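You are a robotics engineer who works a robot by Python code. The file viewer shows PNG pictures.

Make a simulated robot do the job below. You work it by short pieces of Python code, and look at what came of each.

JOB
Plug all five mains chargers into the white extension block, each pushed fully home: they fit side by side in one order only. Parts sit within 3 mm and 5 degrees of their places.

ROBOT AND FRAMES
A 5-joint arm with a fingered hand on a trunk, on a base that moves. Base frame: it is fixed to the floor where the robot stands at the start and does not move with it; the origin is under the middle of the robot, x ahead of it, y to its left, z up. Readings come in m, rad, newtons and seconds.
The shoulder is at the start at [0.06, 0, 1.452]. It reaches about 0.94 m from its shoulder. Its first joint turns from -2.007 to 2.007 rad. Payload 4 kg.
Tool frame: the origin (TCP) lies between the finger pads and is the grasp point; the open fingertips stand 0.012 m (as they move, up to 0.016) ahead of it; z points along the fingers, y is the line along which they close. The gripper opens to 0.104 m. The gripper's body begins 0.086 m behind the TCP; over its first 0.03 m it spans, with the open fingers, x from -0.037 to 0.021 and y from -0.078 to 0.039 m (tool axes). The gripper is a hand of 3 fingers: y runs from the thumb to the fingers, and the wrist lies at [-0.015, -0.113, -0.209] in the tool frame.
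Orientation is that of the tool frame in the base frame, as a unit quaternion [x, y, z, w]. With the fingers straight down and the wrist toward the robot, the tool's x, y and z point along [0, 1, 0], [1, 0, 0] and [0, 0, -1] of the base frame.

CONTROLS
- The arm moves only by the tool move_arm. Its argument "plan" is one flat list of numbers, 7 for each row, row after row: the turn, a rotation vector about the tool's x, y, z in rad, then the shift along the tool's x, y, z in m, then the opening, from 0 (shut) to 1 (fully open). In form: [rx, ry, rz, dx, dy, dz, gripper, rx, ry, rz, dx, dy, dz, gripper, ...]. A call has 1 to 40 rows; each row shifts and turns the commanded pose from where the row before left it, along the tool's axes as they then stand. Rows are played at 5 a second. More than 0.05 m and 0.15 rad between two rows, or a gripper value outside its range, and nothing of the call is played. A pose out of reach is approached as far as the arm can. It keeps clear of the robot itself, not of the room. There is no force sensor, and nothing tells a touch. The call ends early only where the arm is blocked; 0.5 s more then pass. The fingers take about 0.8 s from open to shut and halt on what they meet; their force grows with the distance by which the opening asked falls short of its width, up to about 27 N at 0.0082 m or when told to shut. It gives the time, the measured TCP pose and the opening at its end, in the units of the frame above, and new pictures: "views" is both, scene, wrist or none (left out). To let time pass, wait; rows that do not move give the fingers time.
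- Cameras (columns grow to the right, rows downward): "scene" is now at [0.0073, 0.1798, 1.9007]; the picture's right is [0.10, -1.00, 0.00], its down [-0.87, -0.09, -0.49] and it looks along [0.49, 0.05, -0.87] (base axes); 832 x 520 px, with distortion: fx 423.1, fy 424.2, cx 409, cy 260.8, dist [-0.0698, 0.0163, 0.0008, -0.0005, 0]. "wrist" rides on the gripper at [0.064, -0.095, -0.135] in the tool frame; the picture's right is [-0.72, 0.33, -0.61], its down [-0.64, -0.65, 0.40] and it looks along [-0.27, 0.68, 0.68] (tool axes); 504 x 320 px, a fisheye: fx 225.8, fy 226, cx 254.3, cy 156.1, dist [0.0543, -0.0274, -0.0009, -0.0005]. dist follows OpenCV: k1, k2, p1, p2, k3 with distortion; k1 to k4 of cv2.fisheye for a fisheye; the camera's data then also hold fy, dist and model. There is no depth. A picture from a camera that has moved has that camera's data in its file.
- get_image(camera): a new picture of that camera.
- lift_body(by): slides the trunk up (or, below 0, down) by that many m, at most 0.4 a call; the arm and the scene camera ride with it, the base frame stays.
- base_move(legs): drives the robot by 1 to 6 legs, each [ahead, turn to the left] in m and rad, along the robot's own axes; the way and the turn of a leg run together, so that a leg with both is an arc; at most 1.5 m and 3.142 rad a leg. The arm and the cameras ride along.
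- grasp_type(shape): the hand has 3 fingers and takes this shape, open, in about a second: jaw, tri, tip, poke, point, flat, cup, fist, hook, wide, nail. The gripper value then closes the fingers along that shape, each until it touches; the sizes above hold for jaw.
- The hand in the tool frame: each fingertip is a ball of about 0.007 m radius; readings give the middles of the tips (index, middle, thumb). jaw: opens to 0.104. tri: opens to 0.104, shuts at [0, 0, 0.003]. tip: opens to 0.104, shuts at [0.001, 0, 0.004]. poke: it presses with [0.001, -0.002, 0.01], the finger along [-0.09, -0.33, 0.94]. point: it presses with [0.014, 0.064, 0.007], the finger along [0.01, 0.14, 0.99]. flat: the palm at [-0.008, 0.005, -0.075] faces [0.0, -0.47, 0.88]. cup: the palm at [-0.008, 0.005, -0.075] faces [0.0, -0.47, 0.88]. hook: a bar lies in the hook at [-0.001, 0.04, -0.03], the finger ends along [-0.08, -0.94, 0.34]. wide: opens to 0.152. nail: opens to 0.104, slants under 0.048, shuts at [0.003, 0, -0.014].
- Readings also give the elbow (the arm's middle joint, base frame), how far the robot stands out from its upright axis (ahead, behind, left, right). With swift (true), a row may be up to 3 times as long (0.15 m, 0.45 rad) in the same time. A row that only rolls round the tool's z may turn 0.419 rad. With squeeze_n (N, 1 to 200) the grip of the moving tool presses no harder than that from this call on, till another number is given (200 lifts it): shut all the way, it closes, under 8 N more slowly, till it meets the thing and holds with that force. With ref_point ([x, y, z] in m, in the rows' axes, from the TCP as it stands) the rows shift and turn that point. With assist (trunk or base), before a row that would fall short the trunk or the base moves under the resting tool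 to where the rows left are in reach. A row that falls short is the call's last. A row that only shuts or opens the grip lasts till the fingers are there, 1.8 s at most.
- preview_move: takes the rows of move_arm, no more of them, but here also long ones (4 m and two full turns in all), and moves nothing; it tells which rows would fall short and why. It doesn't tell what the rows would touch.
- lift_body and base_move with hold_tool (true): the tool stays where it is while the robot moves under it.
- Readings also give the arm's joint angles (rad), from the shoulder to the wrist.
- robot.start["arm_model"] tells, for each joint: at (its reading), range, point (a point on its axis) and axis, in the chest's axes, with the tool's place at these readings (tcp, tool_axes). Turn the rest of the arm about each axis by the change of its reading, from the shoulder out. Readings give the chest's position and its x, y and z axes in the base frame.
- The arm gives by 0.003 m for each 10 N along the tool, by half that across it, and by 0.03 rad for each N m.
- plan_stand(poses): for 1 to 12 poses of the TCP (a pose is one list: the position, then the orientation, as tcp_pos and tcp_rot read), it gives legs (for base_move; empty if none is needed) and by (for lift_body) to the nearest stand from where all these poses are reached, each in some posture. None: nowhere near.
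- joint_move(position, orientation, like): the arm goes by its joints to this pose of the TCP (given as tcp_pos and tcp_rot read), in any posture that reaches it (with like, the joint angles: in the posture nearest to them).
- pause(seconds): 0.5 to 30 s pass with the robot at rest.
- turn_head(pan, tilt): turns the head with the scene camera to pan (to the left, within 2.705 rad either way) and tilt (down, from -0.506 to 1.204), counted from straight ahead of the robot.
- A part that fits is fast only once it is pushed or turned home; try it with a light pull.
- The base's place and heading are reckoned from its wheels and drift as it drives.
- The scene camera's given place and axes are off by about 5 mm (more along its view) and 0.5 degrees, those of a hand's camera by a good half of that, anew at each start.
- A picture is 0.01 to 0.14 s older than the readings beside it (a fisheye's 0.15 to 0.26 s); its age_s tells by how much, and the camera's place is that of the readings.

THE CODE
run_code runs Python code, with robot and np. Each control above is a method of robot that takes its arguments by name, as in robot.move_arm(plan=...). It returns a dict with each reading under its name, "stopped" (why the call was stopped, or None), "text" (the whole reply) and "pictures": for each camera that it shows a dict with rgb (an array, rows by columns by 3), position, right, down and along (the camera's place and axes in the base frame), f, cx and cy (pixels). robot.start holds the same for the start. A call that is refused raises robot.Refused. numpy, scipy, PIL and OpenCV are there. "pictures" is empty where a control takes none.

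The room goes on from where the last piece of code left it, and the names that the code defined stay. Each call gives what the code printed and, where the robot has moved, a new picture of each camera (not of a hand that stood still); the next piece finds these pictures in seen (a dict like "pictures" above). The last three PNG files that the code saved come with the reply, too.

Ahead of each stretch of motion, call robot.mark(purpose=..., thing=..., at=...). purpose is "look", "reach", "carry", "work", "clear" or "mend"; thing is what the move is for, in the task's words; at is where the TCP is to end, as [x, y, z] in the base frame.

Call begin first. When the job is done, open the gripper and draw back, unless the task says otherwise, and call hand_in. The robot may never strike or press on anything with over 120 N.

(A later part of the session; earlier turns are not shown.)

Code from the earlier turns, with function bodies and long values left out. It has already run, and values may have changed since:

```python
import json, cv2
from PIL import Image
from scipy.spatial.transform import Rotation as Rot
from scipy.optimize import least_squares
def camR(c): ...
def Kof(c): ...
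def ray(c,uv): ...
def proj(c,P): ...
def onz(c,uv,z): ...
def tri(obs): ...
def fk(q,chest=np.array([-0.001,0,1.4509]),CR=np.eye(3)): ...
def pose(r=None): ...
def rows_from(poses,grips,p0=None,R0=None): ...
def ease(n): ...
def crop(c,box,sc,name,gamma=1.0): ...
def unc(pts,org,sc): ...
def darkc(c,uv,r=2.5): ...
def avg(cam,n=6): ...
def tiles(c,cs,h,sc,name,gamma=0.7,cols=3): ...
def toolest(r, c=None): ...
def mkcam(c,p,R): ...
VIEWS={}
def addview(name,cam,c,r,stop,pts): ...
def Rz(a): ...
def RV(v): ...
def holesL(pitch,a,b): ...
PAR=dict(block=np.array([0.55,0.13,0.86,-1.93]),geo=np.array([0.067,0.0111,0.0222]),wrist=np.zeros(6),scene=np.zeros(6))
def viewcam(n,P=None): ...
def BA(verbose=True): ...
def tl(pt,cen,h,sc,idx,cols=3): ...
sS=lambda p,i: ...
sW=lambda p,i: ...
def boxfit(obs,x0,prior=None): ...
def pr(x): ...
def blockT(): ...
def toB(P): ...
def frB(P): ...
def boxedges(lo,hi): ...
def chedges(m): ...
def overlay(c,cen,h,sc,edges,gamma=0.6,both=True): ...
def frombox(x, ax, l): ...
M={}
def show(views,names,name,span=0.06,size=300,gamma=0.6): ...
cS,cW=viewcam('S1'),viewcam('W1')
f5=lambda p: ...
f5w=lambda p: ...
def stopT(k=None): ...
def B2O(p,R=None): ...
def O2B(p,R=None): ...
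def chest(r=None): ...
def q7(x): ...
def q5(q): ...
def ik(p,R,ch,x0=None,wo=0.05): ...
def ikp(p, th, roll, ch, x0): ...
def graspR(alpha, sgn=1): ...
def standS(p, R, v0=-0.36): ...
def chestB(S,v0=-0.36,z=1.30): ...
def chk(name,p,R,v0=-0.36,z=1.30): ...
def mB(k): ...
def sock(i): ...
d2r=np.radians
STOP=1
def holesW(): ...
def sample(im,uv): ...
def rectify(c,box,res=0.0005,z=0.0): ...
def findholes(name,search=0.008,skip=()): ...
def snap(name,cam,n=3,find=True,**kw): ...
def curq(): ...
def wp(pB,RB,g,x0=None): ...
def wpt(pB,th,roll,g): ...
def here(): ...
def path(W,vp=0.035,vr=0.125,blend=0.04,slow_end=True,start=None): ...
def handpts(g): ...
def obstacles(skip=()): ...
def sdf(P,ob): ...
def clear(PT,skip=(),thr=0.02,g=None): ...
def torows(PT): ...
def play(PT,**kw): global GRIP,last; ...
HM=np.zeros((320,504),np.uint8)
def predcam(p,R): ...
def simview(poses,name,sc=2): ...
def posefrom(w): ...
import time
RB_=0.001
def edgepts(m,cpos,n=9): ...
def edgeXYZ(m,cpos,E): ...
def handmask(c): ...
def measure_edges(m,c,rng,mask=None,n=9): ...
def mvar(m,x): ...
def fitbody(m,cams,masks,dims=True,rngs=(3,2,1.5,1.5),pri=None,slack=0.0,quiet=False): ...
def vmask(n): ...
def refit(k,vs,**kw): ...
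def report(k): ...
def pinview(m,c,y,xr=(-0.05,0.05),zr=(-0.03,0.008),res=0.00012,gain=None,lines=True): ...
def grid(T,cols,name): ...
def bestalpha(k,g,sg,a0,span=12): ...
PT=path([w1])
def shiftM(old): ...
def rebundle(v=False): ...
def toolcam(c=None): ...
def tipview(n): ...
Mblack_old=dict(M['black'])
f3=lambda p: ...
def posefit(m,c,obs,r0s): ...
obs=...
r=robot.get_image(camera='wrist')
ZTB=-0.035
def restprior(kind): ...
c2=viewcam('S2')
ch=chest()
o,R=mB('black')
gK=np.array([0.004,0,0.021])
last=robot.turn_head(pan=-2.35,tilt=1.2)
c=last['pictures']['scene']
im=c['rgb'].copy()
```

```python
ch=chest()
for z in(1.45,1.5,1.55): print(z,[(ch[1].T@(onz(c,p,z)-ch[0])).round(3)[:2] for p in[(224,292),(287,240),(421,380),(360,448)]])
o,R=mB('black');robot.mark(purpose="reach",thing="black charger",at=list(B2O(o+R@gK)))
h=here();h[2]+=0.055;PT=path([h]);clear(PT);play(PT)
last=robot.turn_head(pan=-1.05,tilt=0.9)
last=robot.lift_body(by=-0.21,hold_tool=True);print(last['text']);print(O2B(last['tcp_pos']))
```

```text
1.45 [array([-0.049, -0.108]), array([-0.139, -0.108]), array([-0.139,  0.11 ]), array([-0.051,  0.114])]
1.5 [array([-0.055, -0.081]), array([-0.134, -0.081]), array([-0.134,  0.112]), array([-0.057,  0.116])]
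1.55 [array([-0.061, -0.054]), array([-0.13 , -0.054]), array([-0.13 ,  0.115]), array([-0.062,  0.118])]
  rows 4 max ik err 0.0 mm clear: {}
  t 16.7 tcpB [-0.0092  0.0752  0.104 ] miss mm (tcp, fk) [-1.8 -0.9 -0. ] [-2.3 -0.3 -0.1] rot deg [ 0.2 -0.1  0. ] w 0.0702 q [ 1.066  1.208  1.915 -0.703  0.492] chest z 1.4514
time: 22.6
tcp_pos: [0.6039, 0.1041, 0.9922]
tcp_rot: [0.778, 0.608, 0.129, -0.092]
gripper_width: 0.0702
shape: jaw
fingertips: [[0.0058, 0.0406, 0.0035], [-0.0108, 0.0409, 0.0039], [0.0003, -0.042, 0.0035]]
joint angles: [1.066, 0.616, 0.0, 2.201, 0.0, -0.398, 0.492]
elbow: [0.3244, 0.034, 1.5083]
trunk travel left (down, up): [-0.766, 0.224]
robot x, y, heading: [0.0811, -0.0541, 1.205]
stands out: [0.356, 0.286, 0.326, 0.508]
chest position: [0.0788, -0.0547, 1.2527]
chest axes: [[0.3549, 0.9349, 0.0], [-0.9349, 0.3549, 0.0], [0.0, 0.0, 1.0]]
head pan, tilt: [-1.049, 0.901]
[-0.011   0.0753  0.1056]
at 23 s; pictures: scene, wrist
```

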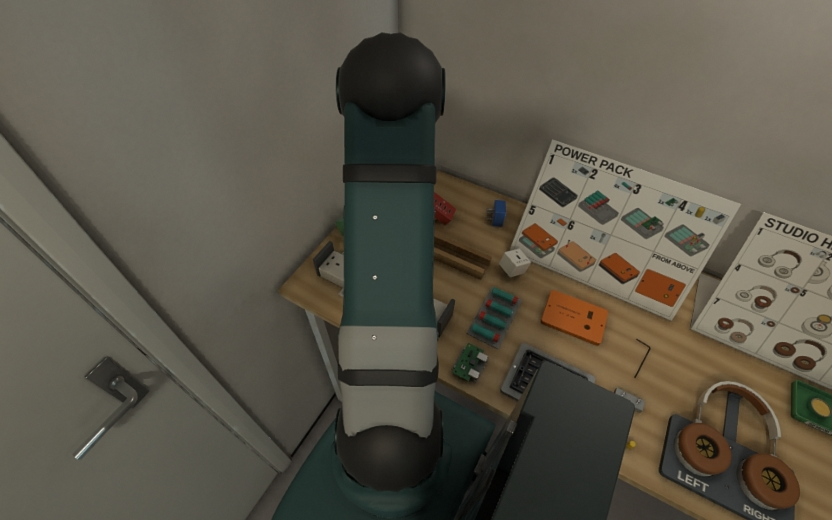

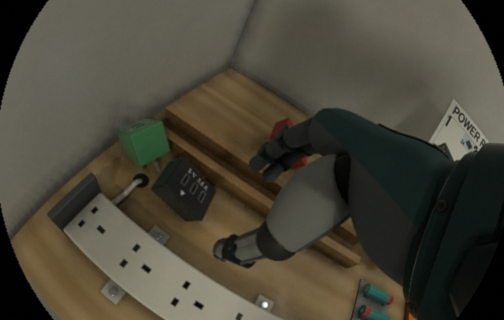

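```python
snap('W5','wrist',3);snap('S3','scene',3,find=False)
findholes('S3',skip=range(2,15))
rebundle()
refit('black',['W4','W5'],dims=False,pri=restprior('r'),slack=0.3)
def baseB():
    c_,Q=chest();p,R=O2B(c_,Q);hd=np.degrees(np.arctan2(-R[0,0],R[1,0]));print('base',p[:2],'heading %.1f'%hd,'shoulder',(p+R@[0.06,0,0])[:2]);return p,R,hd
p_,R_,hd=baseB()
def drive(legs):
    global last,STOP
    last=robot.base_move(legs=legs);print('stopped',last['stopped'],last['robot x, y, heading'])
    PAR['s_%d'%(STOP+1)]=PAR.get('s_%d'%STOP,np.zeros(3)).copy();STOP+=1;baseB()
drive([[0.0,float(d2r(99-hd))],[-0.385,0.0]])
time.sleep(0.3);snap('W6','wrist',3,search=0.012);snap('S4','scene',3,search=0.012);rebundle();baseB()
crop(VIEWS['W6']['c'],(0,0,504,320),3,'a.png',0.7)
```

```text
W5 off [-0.0005 -0.0005] holes ['h0', 'h1', 'h2', 'h3', 'h4', 'h5', 'h6', 'h7', 'h8']
S3 off [0.001 0.001] holes ['h0', 'h1']
block [ 0.5282  0.1238  0.887  -1.9313] geo [0.066  0.0111 0.0222] wrist [ 0.0001 -0.0006 -0.0034  0.0012 -0.0007 -0.0008] stop [-0.001  0.001  0.004]
black
  n [75, 74] med res px 0.14 L,w,h [67.8 49.5 31. ] sd mm [0.28 0.31 0.32] deg [0.53 0.27 0.2 ] dims [0. 0. 0.]
  o [-0.0973  0.1022 -0.0075] l,r 22.0 45.8 Y az 9.9 tilt X -34.3 Y -1.0 zmin body -33.7 pins [-17.3 -16.9 -34.8]
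base [ 0.3246 -0.3587] heading 90.1 shoulder [ 0.2646 -0.3588]
stopped None [0.0001, -0.4276, 1.365]
base [ 0.6988 -0.2996] heading 99.3 shoulder [ 0.6396 -0.3094]
W6 off [ 0.0035 -0.0005] holes ['h0', 'h1', 'h2', 'h3', 'h4', 'h5', 'h6', 'h7', 'h8', 'h9', 'h10', 'h11', 'h12', 'h13', 'h14']
S4 off [0.005  0.0015] holes ['h0', 'h1', 'h2', 'h3', 'h4', 'h5', 'h6', 'h7', 'h8', 'h9', 'h10', 'h11', 'h12', 'h13', 'h14']
block [ 0.5282  0.1246  0.8866 -1.93  ] geo [0.0661 0.0111 0.0222] wrist [-0.0001 -0.0005 -0.0036  0.0025 -0.0015 -0.0009] stop [-0.0001  0.0004  0.0075]
base [ 0.6988 -0.2979] heading 99.5 shoulder [ 0.6397 -0.3077]
at 26 s; pictures: scene, wrist, a.png
```

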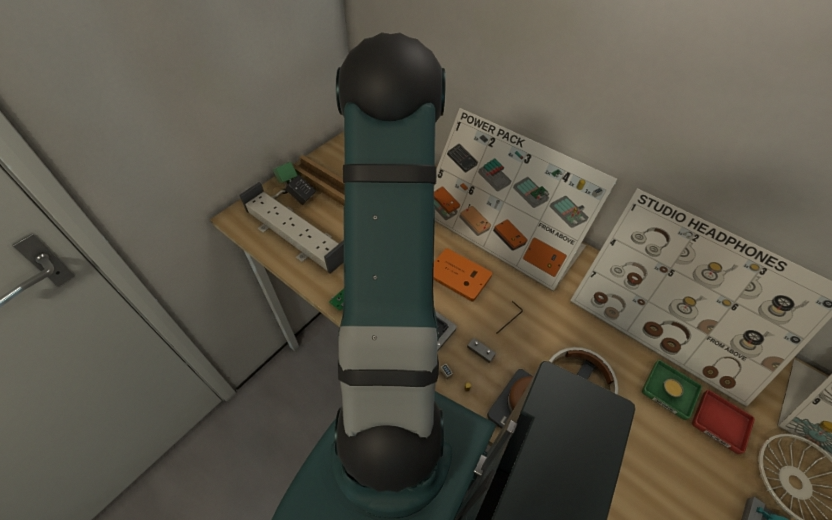

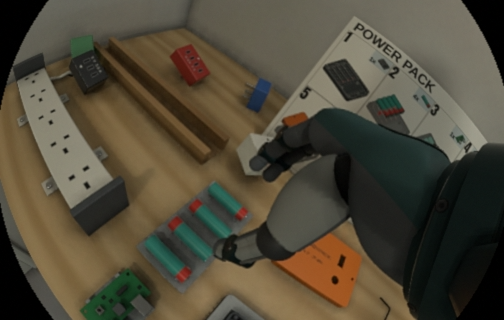

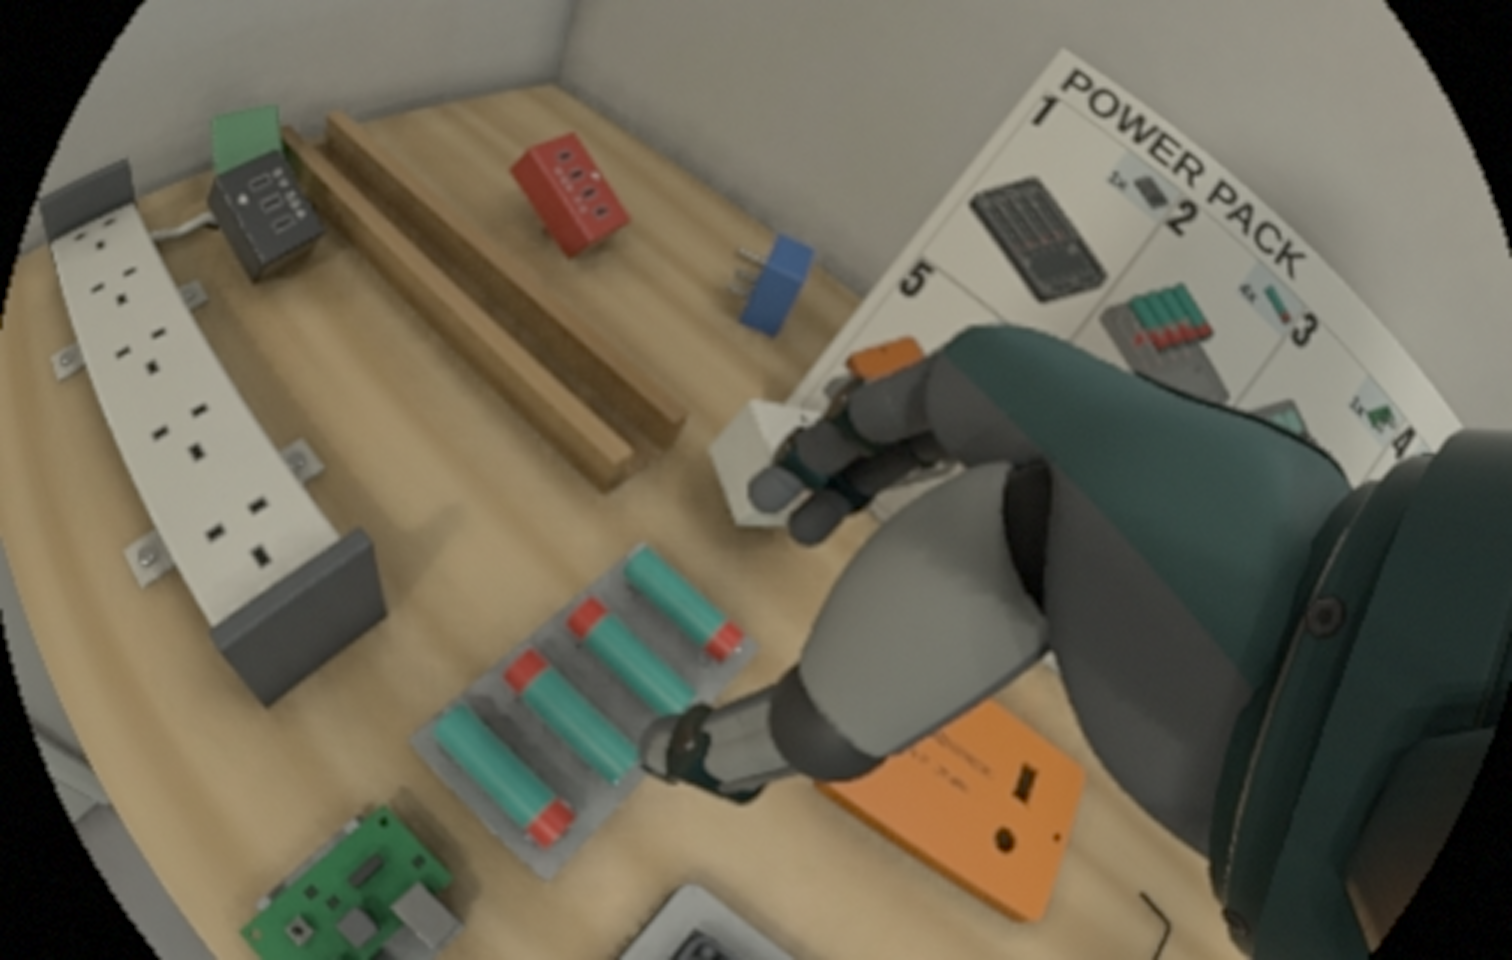

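```python
def tipmask(n):
    V=VIEWS[n];mk=cv2.dilate(HM,np.ones((7,7)));c=toolcam()
    base=[(280,137),(290,160),(262,238)]
    for t,b,rr in zip(V['r']['fingertips'],base,(11,11,14)):
        uv=proj(c,np.array(t));cv2.line(mk,tuple(int(x) for x in uv),b,1,2*rr)
    V['mask']=mk
for n in('W4','W5','W6'): tipmask(n)
refit('black',['W4','W5','W6','S4'],dims=False,pri=restprior('r'),slack=0.3)
refit('red',['S1','S2','W1','W3','W6'],slack=0.3);refit('blue',['S1','S2','S3','W1','W6'],slack=0.3)
show(['W6'],['black','red','blue'],'b.png',0.06,500)
gK=np.array([0.003,0,0.0205]);al=bestalpha('black',gK,1,16,8)
o,R=mB('black');pg=o+R@gK;Rg=R@graspR(d2r(al),1);wp(pg,Rg,0.66)
chk('put',sock(1)+gK,graspR(d2r(al),1),-0.405,1.25)
```

```text
black
  n [75, 75, 79, 45] med res px 0.16 L,w,h [67.8 49.5 31. ] sd mm [0.27 0.28 0.32] deg [0.35 0.26 0.18] dims [0. 0. 0.]
  o [-0.0975  0.1026 -0.0079] l,r 22.0 45.8 Y az 9.4 tilt X -33.9 Y -0.4 zmin body -33.6 pins [-17.6 -17.4 -35.2]
red
  n [81, 45, 33, 37, 45] med res px 0.07 L,w,h [79.8 48.8 29.5] sd mm [0.51 0.93 0.74] deg [0.41 0.32 0.32] dims [0.29 0.32 0.23]
  o [-0.0034  0.2986 -0.0124] l,r 43.0 36.8 Y az -171.6 tilt X 31.5 Y -1.1 zmin body -35.4 pins [-34.6 -34.2 -28.1]
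blue
  n [45, 45, 45, 81, 63] med res px 0.08 L,w,h [54.9 50.  29.1] sd mm [1.67 1.58 0.63] deg [0.3  0.25 0.31] dims [0.37 0.32 0.19]
  o [ 0.1409  0.3675 -0.0095] l,r 27.0 27.9 Y az -157.6 tilt X 89.2 Y -0.8 zmin body -36.9 pins [-22.9 -22.6  -2.5]
  alpha 23.1 err 0.00 deg
  wp [-0.084  0.105  0.007] q [ 0.73  1.57  0.77 -0.32  1.2 ] err 0.0 mm rot(tool) deg [ 0.  0. -0.]
put            S=0.119 q=[ 1.09  0.85  2.26 -0.71  0.62] err 0.0mm 0.0deg wrist [-0.033 -0.113  0.207] cam [-0.135 -0.095  0.17 ]
at 26 s; pictures: b.png
```

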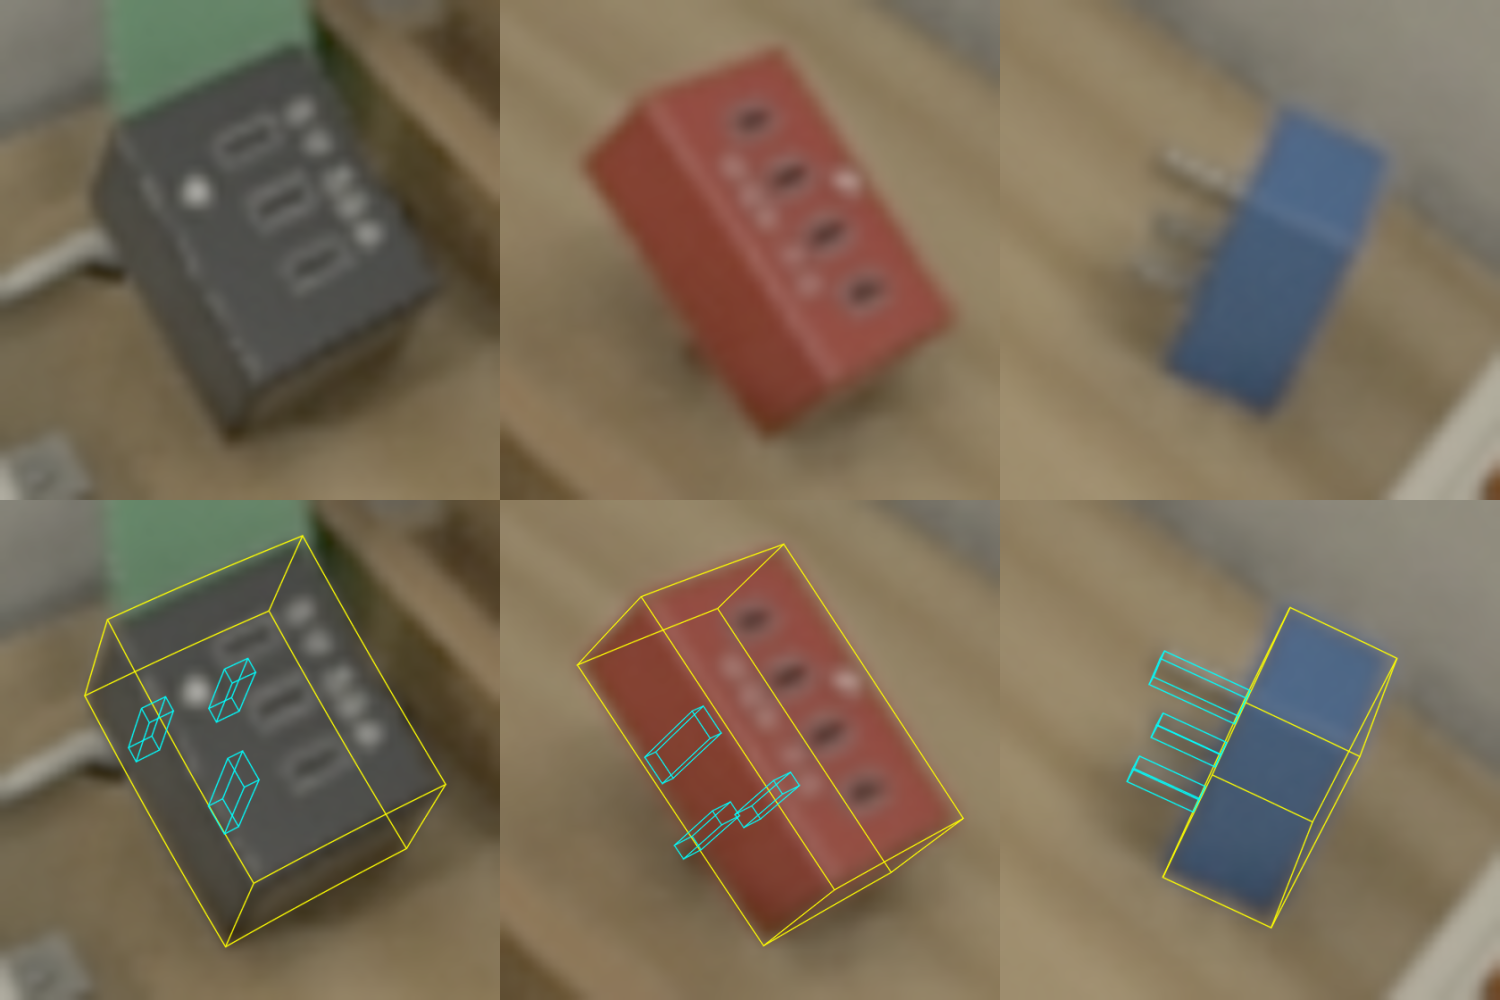

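```python
w1=wp(pg-Rg[:,2]*0.045+[0,0,0.008],Rg,0.66);w0=w1.copy();w0[:3]=B2O([0.06,0.085,0.085]);w0[3]=0.5*(w1[3]+here()[3]);w0[4]=0.95
PT=path([w0,w1],blend=0.08);clear(PT,thr=0.035)
pv=robot.preview_move(plan=torows(PT));print(pv['text'])
assert 'every row is in reach' in pv['text']
play(PT);time.sleep(0.3)
snap('W7','wrist',4);tipmask('W7');rebundle()
refit('black',['W4','W5','W6','W7'],pri=restprior('r'),slack=0.4)
crop(VIEWS['W7']['c'],(0,0,504,320),3,'a.png',0.7);show(['W7'],['black','green'],'b.png',0.06,560)
```

```text
wp [-0.047  0.111  0.04 ] q [ 0.76  1.38  1.09 -0.44  1.19] err 0.1 mm rot(tool) deg [-1.5 -0.5  0.4]
  rows 12 max ik err 0.0 mm clear: {'rail1': (29, 'ftip', 11), 'black': (28, 'ftip', 11)}
every row is in reach
fingertips at the last pose, as now bent (base frame): [[0.691, 0.119, 0.93], [0.689, 0.11, 0.915], [0.61, 0.134, 0.925]]
  t 28.6 tcpB [-0.0445  0.1108  0.0388] miss mm (tcp, fk) [-1.2 -1.8 -1.1] [-1.2 -2.5 -1.8] rot deg [ 0.2 -0.4 -0.1] w 0.0702 q [ 0.759  1.354  1.11  -0.433  1.187] chest z 1.2448
W7 off [0.0035 0.002 ] holes ['h0', 'h1', 'h2', 'h3']
block [ 0.5274  0.1233  0.8856 -1.9312] geo [0.0659 0.0111 0.0222] wrist [-0.0006  0.0007 -0.0022  0.0019 -0.0006  0.0001] stop [-0.0012  0.001   0.0082]
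black
  n [74, 74, 77, 31] med res px 0.12 L,w,h [66.2 48.3 31.8] sd mm [0.3  0.51 0.85] deg [0.26 0.25 0.16] dims [0.21 0.19 0.24]
  o [-0.0959  0.1004 -0.0051] l,r 22.0 44.2 Y az 9.2 tilt X -34.4 Y -0.2 zmin body -30.1 pins [-14.6 -14.6 -32.4]
at 29 s; pictures: scene, wrist, a.png, b.png
```

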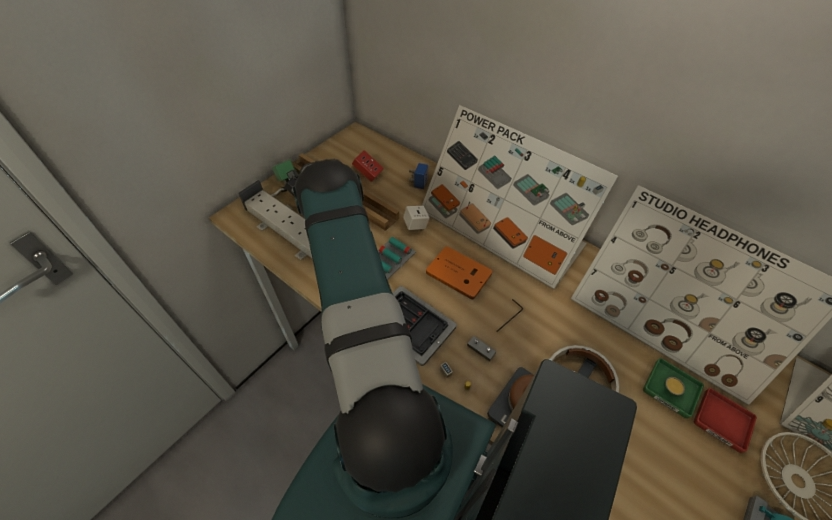

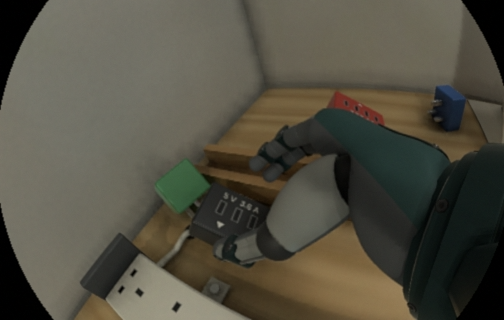

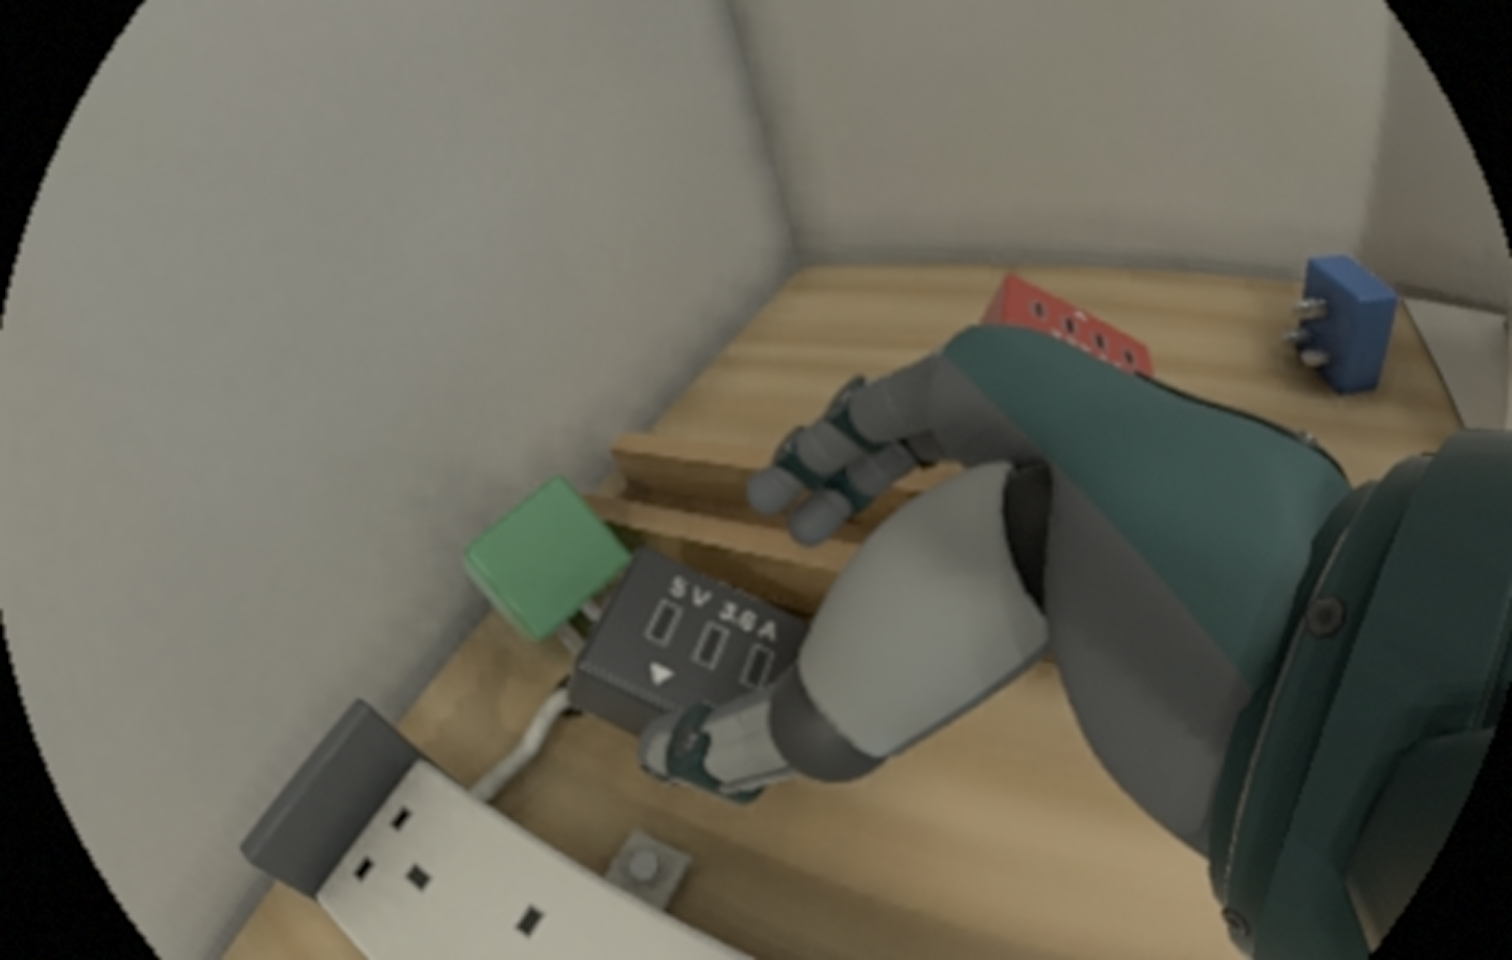

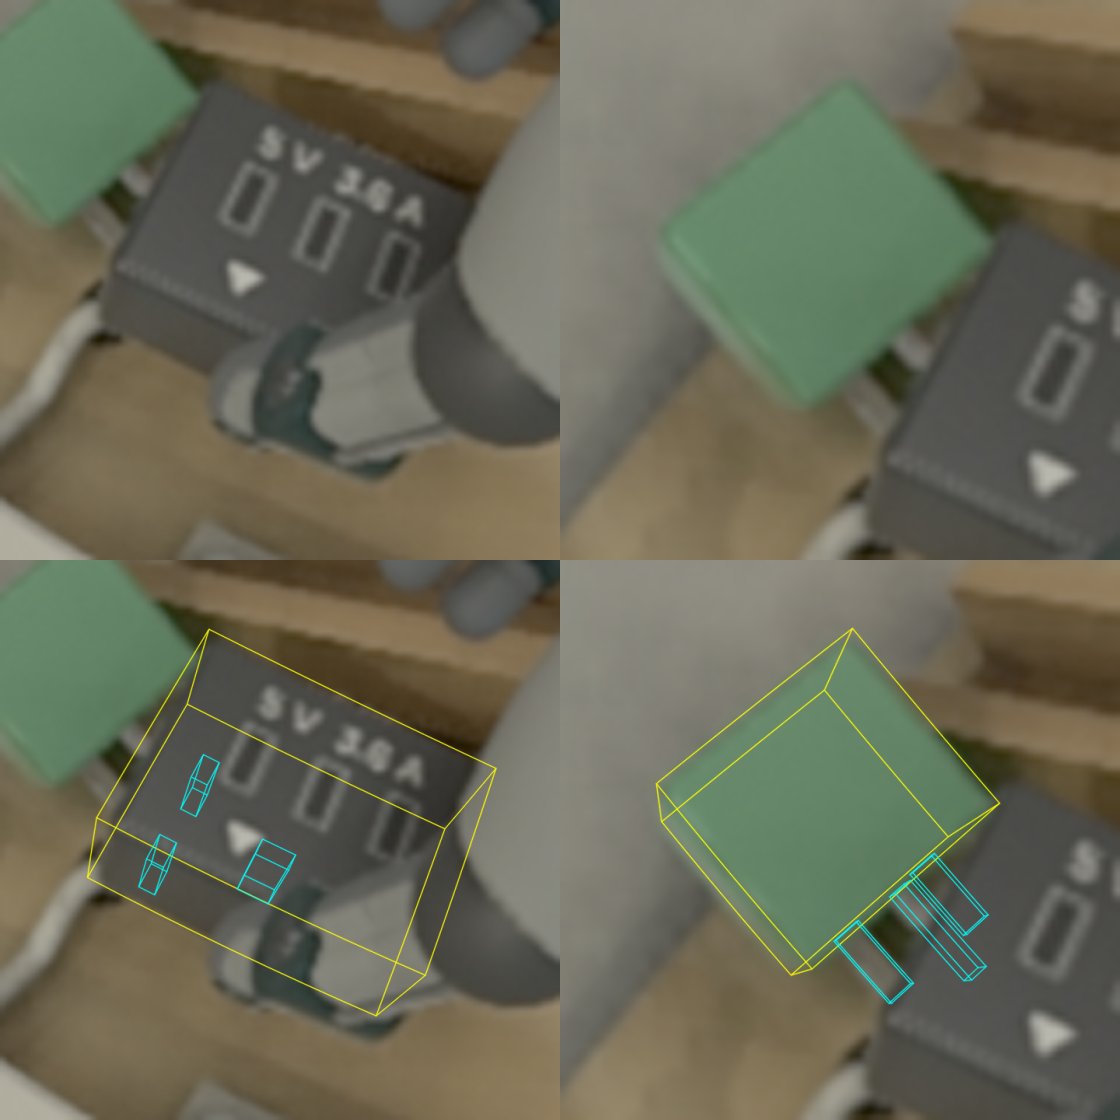

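```python
def edgeXYZ(m,cpos,E):
    E=np.array(E,float);n=len(E);I=np.arange(n);ax,a,b=[E[:,i].astype(int) for i in range(3)];sa,sb,t,cr=E[:,3],E[:,4],E[:,5],E[:,6]>0
    lo=np.array([-m['l'],-m['w']/2,0])+RB_;hi=np.array([m['r'],m['w']/2,m['h']])-RB_;cl=m['R'].T@(cpos-m['o'])
    p=np.zeros((n,3));p[I,ax]=lo[ax]+t*(hi[ax]-lo[ax]);p[I,a]=np.where(sa>0,hi[a],lo[a]);p[I,b]=np.where(sb>0,hi[b],lo[b])
    v=cl-p;na=-v[I,b];nb=v[I,a];k=np.sign(na*sa+nb*sb+1e-12)/np.hypot(na,nb);na=np.where(cr,sa*.707,na*k);nb=np.where(cr,sb*.707,nb*k)
    p[I,a]+=RB_*na;p[I,b]+=RB_*nb;D=np.zeros((n,3));D[I,ax]=1
    return p@m['R'].T+m['o'],D@m['R'].T
def measure_edges(m,c,rng,mask=None,n=9,coarse=0):
    E=edgepts(m,c['position'],n);P,D=edgeXYZ(m,c['position'],E);uv=proj(c,P);T=proj(c,P+D*1e-3)-uv;T/=np.linalg.norm(T,axis=1)[:,None];N=np.c_[-T[:,1],T[:,0]]
    im=c['rgb'].astype(np.float32);H,Wd=im.shape[:2];sc=c['f']/np.linalg.norm(m['o']-c['position'])
    xi=np.clip(np.round(uv).astype(int),0,[Wd-1,H-1]);ok=(uv[:,0]>3)&(uv[:,0]<Wd-4)&(uv[:,1]>3)&(uv[:,1]<H-4)
    if mask is not None: ok&=mask[xi[:,1],xi[:,0]]==0
    ok&=np.array([not(e[7]*0.03*sc<2.5 and e[7]<0.3 and e[6]) for e in E])
    if coarse and ok.sum()>5:
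        g=np.arange(-coarse,coarse+.01,0.5);S=np.array([(a,b) for a in g for b in g]);Q=uv[ok][None]+S[:,None];Nn=N[ok][None]
        G=np.linalg.norm(sample(im,Q+0.7*Nn)-sample(im,Q-0.7*Nn),axis=2);uv=uv+S[(np.sqrt(G).mean(1)*(1-0.004*(S**2).sum(1)*(4/max(coarse,4))**2)).argmax()]
    ss=np.arange(-rng-1,rng+1.01,0.25)
    pr=np.mean([sample(im,uv[:,None]+ss[None,:,None]*N[:,None]+T[:,None]*t) for t in(-1.5,-0.5,0.5,1.5)],0)
    gr=np.linalg.norm(pr[:,4:]-pr[:,:-4],axis=2);s2=ss[2:-2];keep=[];tg=[];w=[]
    for i in np.where(ok)[0]:
        gi=gr[i]*np.exp(-0.5*(s2/(rng*1.2))**2);j=gi.argmax()
        if j<2 or j>len(s2)-3 or gr[i,j]<3.0: continue
        k=slice(max(j-4,0),j+5);ww=np.clip(gr[i,k]-0.6*gr[i,j],0,None);s0=(ww*s2[k]).sum()/ww.sum()
        keep.append(i);tg.append(uv[i]+s0*N[i]);w.append(min(1,gr[i,j]/14)*(0.5 if E[i][6] else 1))
    return np.array([E[i] for i in keep],float),np.array(tg),N[keep],np.array(w)
def occl(n,k,others):
    mk=vmask(n);c=viewcam(n);mk=np.zeros(c['rgb'].shape[:2],np.uint8) if mk is None else mk.copy()
    return mk
# epochs: name -> (charger, pose in block frame, views)
def toBm(m): return np.r_[toB(m['o']),Rot.from_matrix(blockT()[1].T@m['R']).as_rotvec()]
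for n,poly in dict(S2=[(322,252),(298,222),(300,300),(370,300)],S3=[(340,100),(435,100),(437,500),(340,500)],S4=[(342,100),(435,100),(437,500),(342,500)]).items():
    mk=np.zeros((520,832),np.uint8);cv2.fillPoly(mk,[np.array(poly)],1);VIEWS[n]['mask']=mk
Mb0=dict(Mblack_old);Mb0['o']=frB([-0.0223,0.083,-0.0126])
EP={'black0':dict(k='black',x=toBm(Mb0),v=['S1','S2','W1','W3']),'black1':dict(k='black',x=toBm(M['black']),v=['W4','W5','W6','W7','S4']),
    'green0':dict(k='green',x=toBm(M['green']),v=['S1','S2','W3','W4','W5','W7']),'red0':dict(k='red',x=toBm(M['red']),v=['S1','S2','W1','W3','W6']),
    'white0':dict(k='white',x=toBm(M['white']),v=['S1','S2','S3','W1','W3']),'blue0':dict(k='blue',x=toBm(M['blue']),v=['S1','S2','S3','W1','W6','W7'])}
EP['black1']['x'][:3]=[-0.0975,0.1026,-0.0079];M['black'].update(r=0.0455,w=0.049,h=0.031)
CUR={'black':'black1','green':'green0','red':'red0','white':'white0','blue':'blue0'}
SV=np.r_[[0.0009]*3,[0.002]*3]
def JBA(views=None,eps=None,calib=True,dims=True,rounds=((4,2),(0,1.5),(0,1.5)),verbose=True):
    views=views or list(VIEWS);eps=list(EP) if eps is None else eps
    for n in views: PAR.setdefault('v_'+n,np.zeros(6))
    ks=sorted({EP[e]['k'] for e in eps})
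    for coarse,rng in rounds:
        X={'v_'+n:PAR['v_'+n] for n in views}
        for n in views:
            st=VIEWS[n]['stop']
            if st>0: X['s_%d'%st]=PAR.setdefault('s_%d'%st,np.zeros(3))
        if calib: X.update({k:PAR[k] for k in('block','geo','wrist','scene')})
        for e in eps: X['e_'+e]=EP[e]['x']
        if dims:
            for k in ks: X['d_'+k]=np.array([M[k]['r'],M[k]['w'],M[k]['h']])
        def model(P,e):
            k=EP[e]['k'];x=P.get('e_'+e,EP[e]['x']);Rb=Rz(P['block'][3]);m=dict(M[k]);m['o']=P['block'][:3]+Rb@x[:3];m['R']=Rb@RV(x[3:])
            if 'd_'+k in P: m['r'],m['w'],m['h']=P['d_'+k]
            return m
        OB={n:[] for n in views}
        for e in EP:
            for n in EP[e]['v']:
                if n in views:
                    ob=measure_edges(model(PAR,e),viewcam(n),rng,vmask(n),coarse=coarse)
                    if len(ob[0])>4: OB[n].append((e,ob))
        keys=list(X);off=np.r_[0,np.cumsum([len(X[k]) for k in keys])];sl={k:slice(off[i],off[i+1]) for i,k in enumerate(keys)}
        def un(x): return {**PAR,**{k:x[sl[k]] for k in keys}}
        def vres(P,n):
            V=VIEWS[n];c=viewcam(n,P);o=[np.zeros(0)];hk=[k for k in V['pts'] if k[0]=='h']
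            if hk:
                H=holesL(*P['geo'])[[int(k[1:]) for k in hk]]@Rz(P['block'][3]).T+P['block'][:3]
                o.append(((proj(c,H)-np.array([V['pts'][k] for k in hk]))/0.1).ravel())
            for e,(E,tg,N,w) in OB[n]: o.append(((proj(c,edgeXYZ(model(P,e),c['position'],E)[0])-tg)*N).sum(1)*w/0.45)
            return np.concatenate(o)
        def pres(P):
            o=[P['v_'+n]/SV for n in views]+[P['wrist']/np.r_[[0.003]*3,[0.005]*3],P['scene']/np.r_[0.005,0.005,0.008,[0.009]*3],(P['geo'][1:]-[0.0111,0.0222])/0.0002]
            o+=[P[k]/np.array([0.05,0.05,0.1]) for k in keys if k[:2]=='s_']
            o+=[(P['e_'+e]-EP[e]['x'])/np.r_[[0.02]*3,[0.2]*3] for e in eps]
            o+=[np.array([RV(P['e_'+e][3:])[2,1]/0.01]) for e in eps]
            if dims: o+=[np.array([(P['d_'+k][1]-0.049)/0.003]) for k in ks]
            return np.concatenate(o)
        dep={n:{'v_'+n,'s_%d'%VIEWS[n]['stop'],'block','geo',VIEWS[n]['cam']}|{'e_'+e for e,_ in OB[n]}|{'d_'+EP[e]['k'] for e,_ in OB[n]} for n in views}
        x=np.concatenate([X[k] for k in keys])
        for it in range(4):
            P=un(x);r0={n:vres(P,n) for n in views};p0=pres(P);J={n:np.zeros((len(r0[n]),len(x))) for n in views};Jp=np.zeros((len(p0),len(x)))
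            for k in keys:
                for j in range(sl[k].start,sl[k].stop):
                    y=x.copy();y[j]+=1e-6;Q=un(y);Jp[:,j]=(pres(Q)-p0)/1e-6
                    for n in views:
                        if k in dep[n]: J[n][:,j]=(vres(Q,n)-r0[n])/1e-6
            r=np.concatenate([r0[n] for n in views]);Jv=np.vstack([J[n] for n in views]);dx=np.zeros(len(x))
            for _ in range(5):
                w=1/(1+((r+Jv@dx)/1.2)**2) if _ or it else 1/(1+(r/6)**2)
                A=Jv.T@(Jv*w[:,None])+Jp.T@Jp;dx=-np.linalg.solve(A+1e-3*np.eye(len(x)),Jv.T@(w*r)+Jp.T@p0)
            x=x+dx
            if abs(dx).max()<1e-4: break
        P=un(x)
        for k in keys:
            if k[:2]=='e_': EP[k[2:]]['x']=P[k].copy()
            elif k[:2]=='d_': M[k[2:]]['r'],M[k[2:]]['w'],M[k[2:]]['h']=P[k]
            else: PAR[k]=P[k].copy()
    for k,e in CUR.items():
        if e: M[k]['o']=frB(EP[e]['x'][:3]);M[k]['R']=blockT()[1]@RV(EP[e]['x'][3:])
    sd=np.sqrt(np.diag(np.linalg.inv(A+1e-3*np.eye(len(x)))))
    if verbose:
        for k in keys:
            if k[:2]=='d_': print(k,'L,w,h',np.round((P[k]+[M[k[2:]]['l'],0,0])*1000,1),'+-',(sd[sl[k]]*1000).round(2))
            elif k in('block','geo','wrist','scene','s_%d'%STOP): print(k,P[k],'+-',sd[sl[k]])
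        for n in views[-8:]: print(n,'v',(P['v_'+n]*1000).round(1),'med res',np.median(abs(r0[n])).round(2) if len(r0[n]) else None,[(e,len(o[0])) for e,o in OB[n]])
        for k in ks: print(k,end='');report(k)
t0=time.time();JBA();print(time.time()-t0)
show(['W7'],['black','green','blue'],'b.png',0.06,560)
```

```text
s_2 [-0.0012  0.0016  0.0065] +- [0.001  0.0014 0.0019]
block [ 0.5284  0.1229  0.8854 -1.9324] +- [0.0013 0.0012 0.0014 0.0023]
geo [0.0659 0.0111 0.0221] +- [0.0001 0.     0.0001]
wrist [-0.0003 -0.0004 -0.0015 -0.0014  0.0001  0.0003] +- [0.001  0.0009 0.0012 0.0016 0.0015 0.0014]
scene [ 0.002   0.0024  0.0034 -0.0054  0.0031 -0.0013] +- [0.0017 0.002  0.0022 0.002  0.0017 0.002 ]
d_black L,w,h [67.  48.9 32.1] +- [0.21 0.25 0.3 ]
d_blue L,w,h [55.6 48.6 28.8] +- [0.35 0.43 0.23]
d_green L,w,h [54.7 48.9 44.9] +- [0.72 0.25 0.21]
d_red L,w,h [79.2 49.1 29.6] +- [0.31 0.54 0.41]
d_white L,w,h [49.2 48.5 40.8] +- [0.45 0.27 0.29]
W2 v [ 0.1 -0.2 -0.3  0.6 -0.  -0.9] med res 0.2 []
W3 v [-1.4  0.6  0.6 -0.3  1.1 -1. ] med res 0.44 [('black0', 62), ('green0', 57), ('red0', 46), ('white0', 54)]
W4 v [ 1.2  0.  -0.9 -0.1  1.8  0.2] med res 0.23 [('black1', 75), ('green0', 63)]
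W5 v [ 0.4 -0.2 -0.9 -0.8  0.1 -0. ] med res 0.23 [('black1', 78), ('green0', 81)]
S3 v [ 0.   0.1  0.2 -0.5  0.   1. ] med res 0.23 [('white0', 80), ('blue0', 63)]
W6 v [-0.  -1.6  1.4  1.8 -1.1  0.5] med res 0.29 [('black1', 76), ('red0', 63), ('blue0', 63)]
S4 v [ 0.2  0.7  0.1  1.1 -0.1  0.8] med res 0.34 [('black1', 63)]
W7 v [-0.2  0.9  0.5 -1.9  1.2 -0.6] med res 0.41 [('black1', 31), ('green0', 54), ('blue0', 76)]
black  o [-0.0972  0.1023 -0.0089] l,r 22.0 45.0 Y az 9.3 tilt X -34.4 Y -0.1 zmin body -34.4 pins [-18.4 -18.3 -36.1]
blue  o [ 0.1403  0.3661 -0.0095] l,r 27.0 28.6 Y az -157.3 tilt X 89.3 Y -0.5 zmin body -36.7 pins [-22.9 -22.7  -2.7]
green  o [-0.1532  0.1209 -0.014 ] l,r 34.0 20.7 Y az -14.1 tilt X 38.0 Y -0.3 zmin body -35.1 pins [-36.1 -36.  -27.5]
red  o [-0.0038  0.2979 -0.0127] l,r 43.0 36.2 Y az -171.5 tilt X 31.7 Y -0.4 zmin body -35.4 pins [-34.7 -34.5 -28.2]
white  o [ 0.2554  0.2177 -0.0134] l,r 22.0 27.2 Y az -122.4 tilt X 12.6 Y -0.4 zmin body -18.4 pins [-33.7 -33.5 -34.1]
15.906355381011963
at 29 s; pictures: b.png
```

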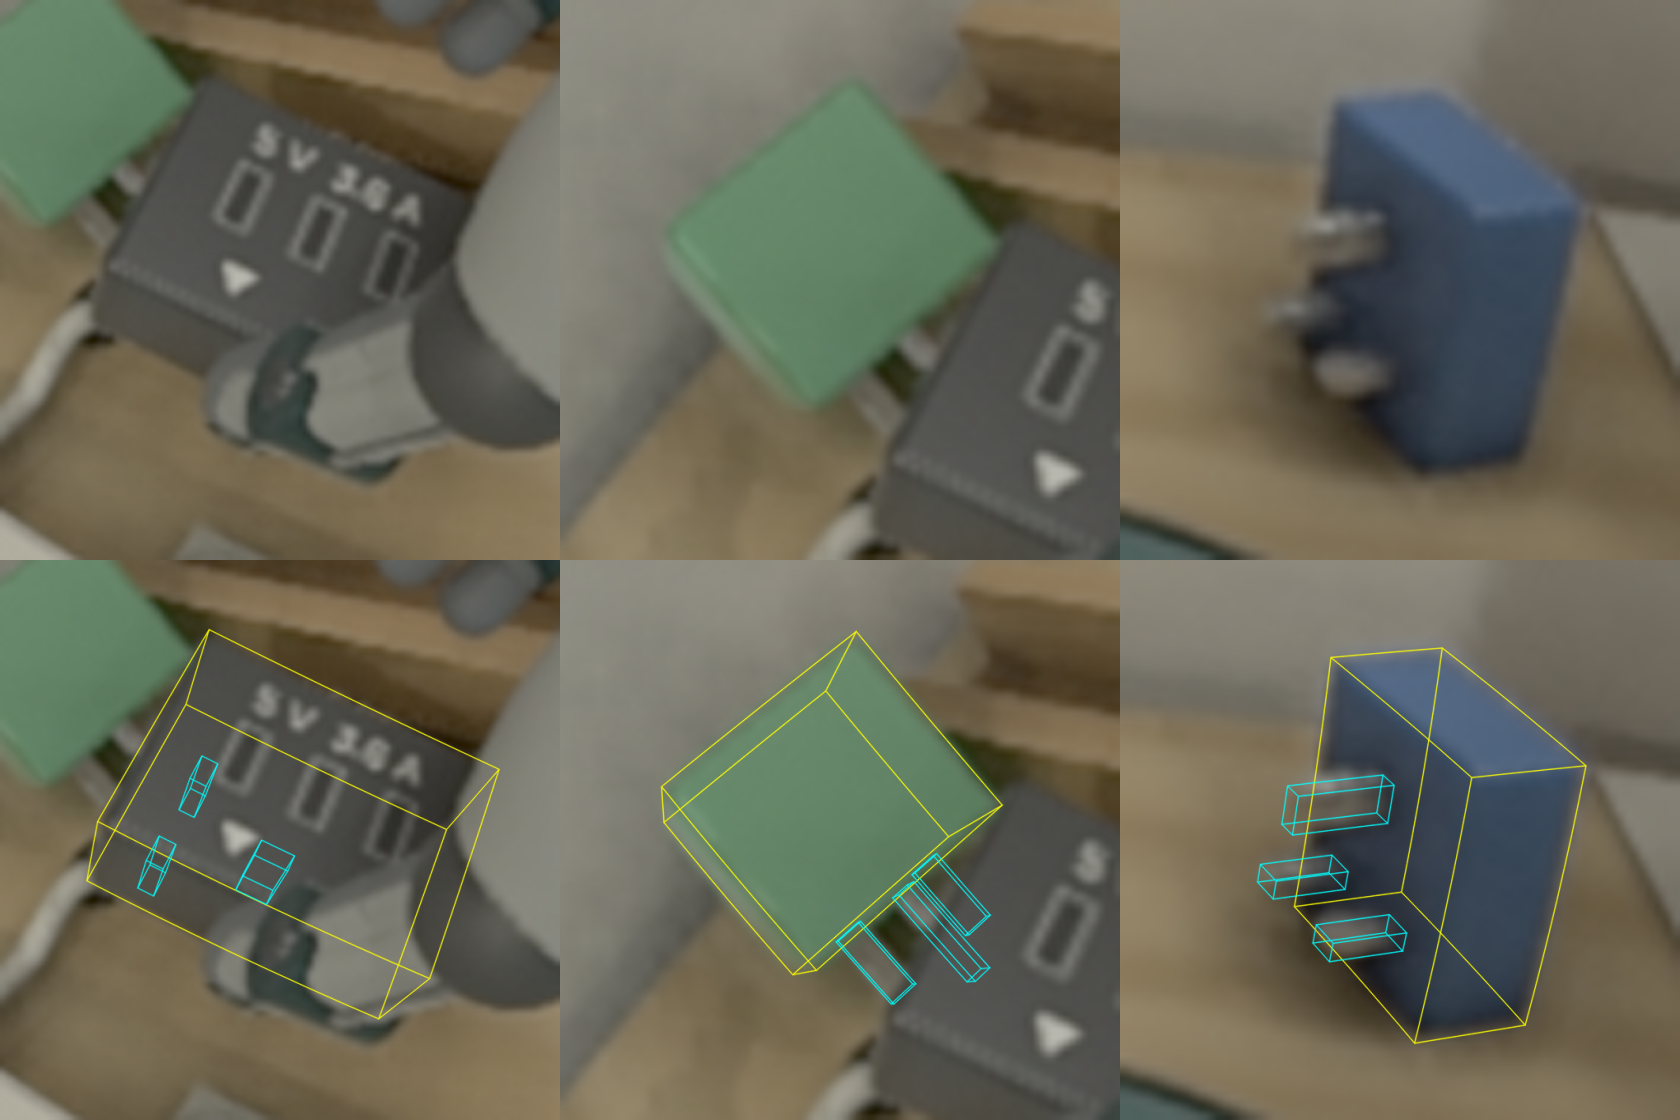

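```python
def viewtool(n):
    c=viewcam(n);tc=toolcam();Rt=camR(c)@camR(tc).T;pt=c['position']-Rt@tc['position'];return toB(pt),blockT()[1].T@Rt
CORR=(np.zeros(3),np.eye(3))   # true (block frame) = reckoned + CORR
_B2O,_O2B=B2O,O2B
def B2O(p,R=None):
    p=np.array(p,float)-CORR[0]
    return _B2O(p) if R is None else _B2O(p,CORR[1].T@R)
def O2B(p,R=None):
    if R is None: return _O2B(p)+CORR[0]
    a,b=_O2B(p,R);return a+CORR[0],CORR[1]@b
def sync(n):
    global CORR
    pt,Rt=viewtool(n);pf,Rf=_O2B(*fk(last['joint angles'],*chest())[:2]);CORR=(pt-pf,Rt@Rf.T)
    print('  tool',pt,'corr mm',(CORR[0]*1000).round(1),'deg',np.degrees(Rot.from_matrix(CORR[1]).as_rotvec()).round(2))
sync('W7')
al=bestalpha('black',gK,1,22,8);o,R=mB('black');pg=o+R@gK;Rg=R@graspR(d2r(al),1)
PT=path([wp(pg,Rg,0.66)],vp=0.014);clear(PT,thr=0.02)
play(PT)
time.sleep(0.3);snap('W8','wrist',3);tipmask('W8')
crop(VIEWS['W8']['c'],(100,90,360,320),5,'a.png',0.7);show(['W8'],['black'],'b.png',0.06,560)
```

```text
tool [-0.0481  0.1083  0.0398] corr mm [-2.4 -0.9  0.5] deg [ 0.05 -0.07  0.03]
  alpha 23.1 err 0.00 deg
  wp [-0.083  0.105  0.006] q [ 0.73  1.55  0.81 -0.34  1.21] err 0.0 mm rot(tool) deg [ 0.  0. -0.]
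  rows 6 max ik err 0.0 mm clear: {'rail1': (6, 'finger', 5), 'black': (10, 'ftip', 2)}
  t 30.2 tcpB [-0.0852  0.1052  0.0087] miss mm (tcp, fk) [1.2 1.5 2.4] [ 1.9 -0.1  1.4] rot deg [-0.2  0.3 -0. ] w 0.0702 q [ 0.733  1.552  0.799 -0.342  1.211] chest z 1.2448
W8 off [0.0005 0.    ] holes ['h0', 'h1', 'h2']
at 30 s; pictures: scene, wrist, a.png, b.png
```

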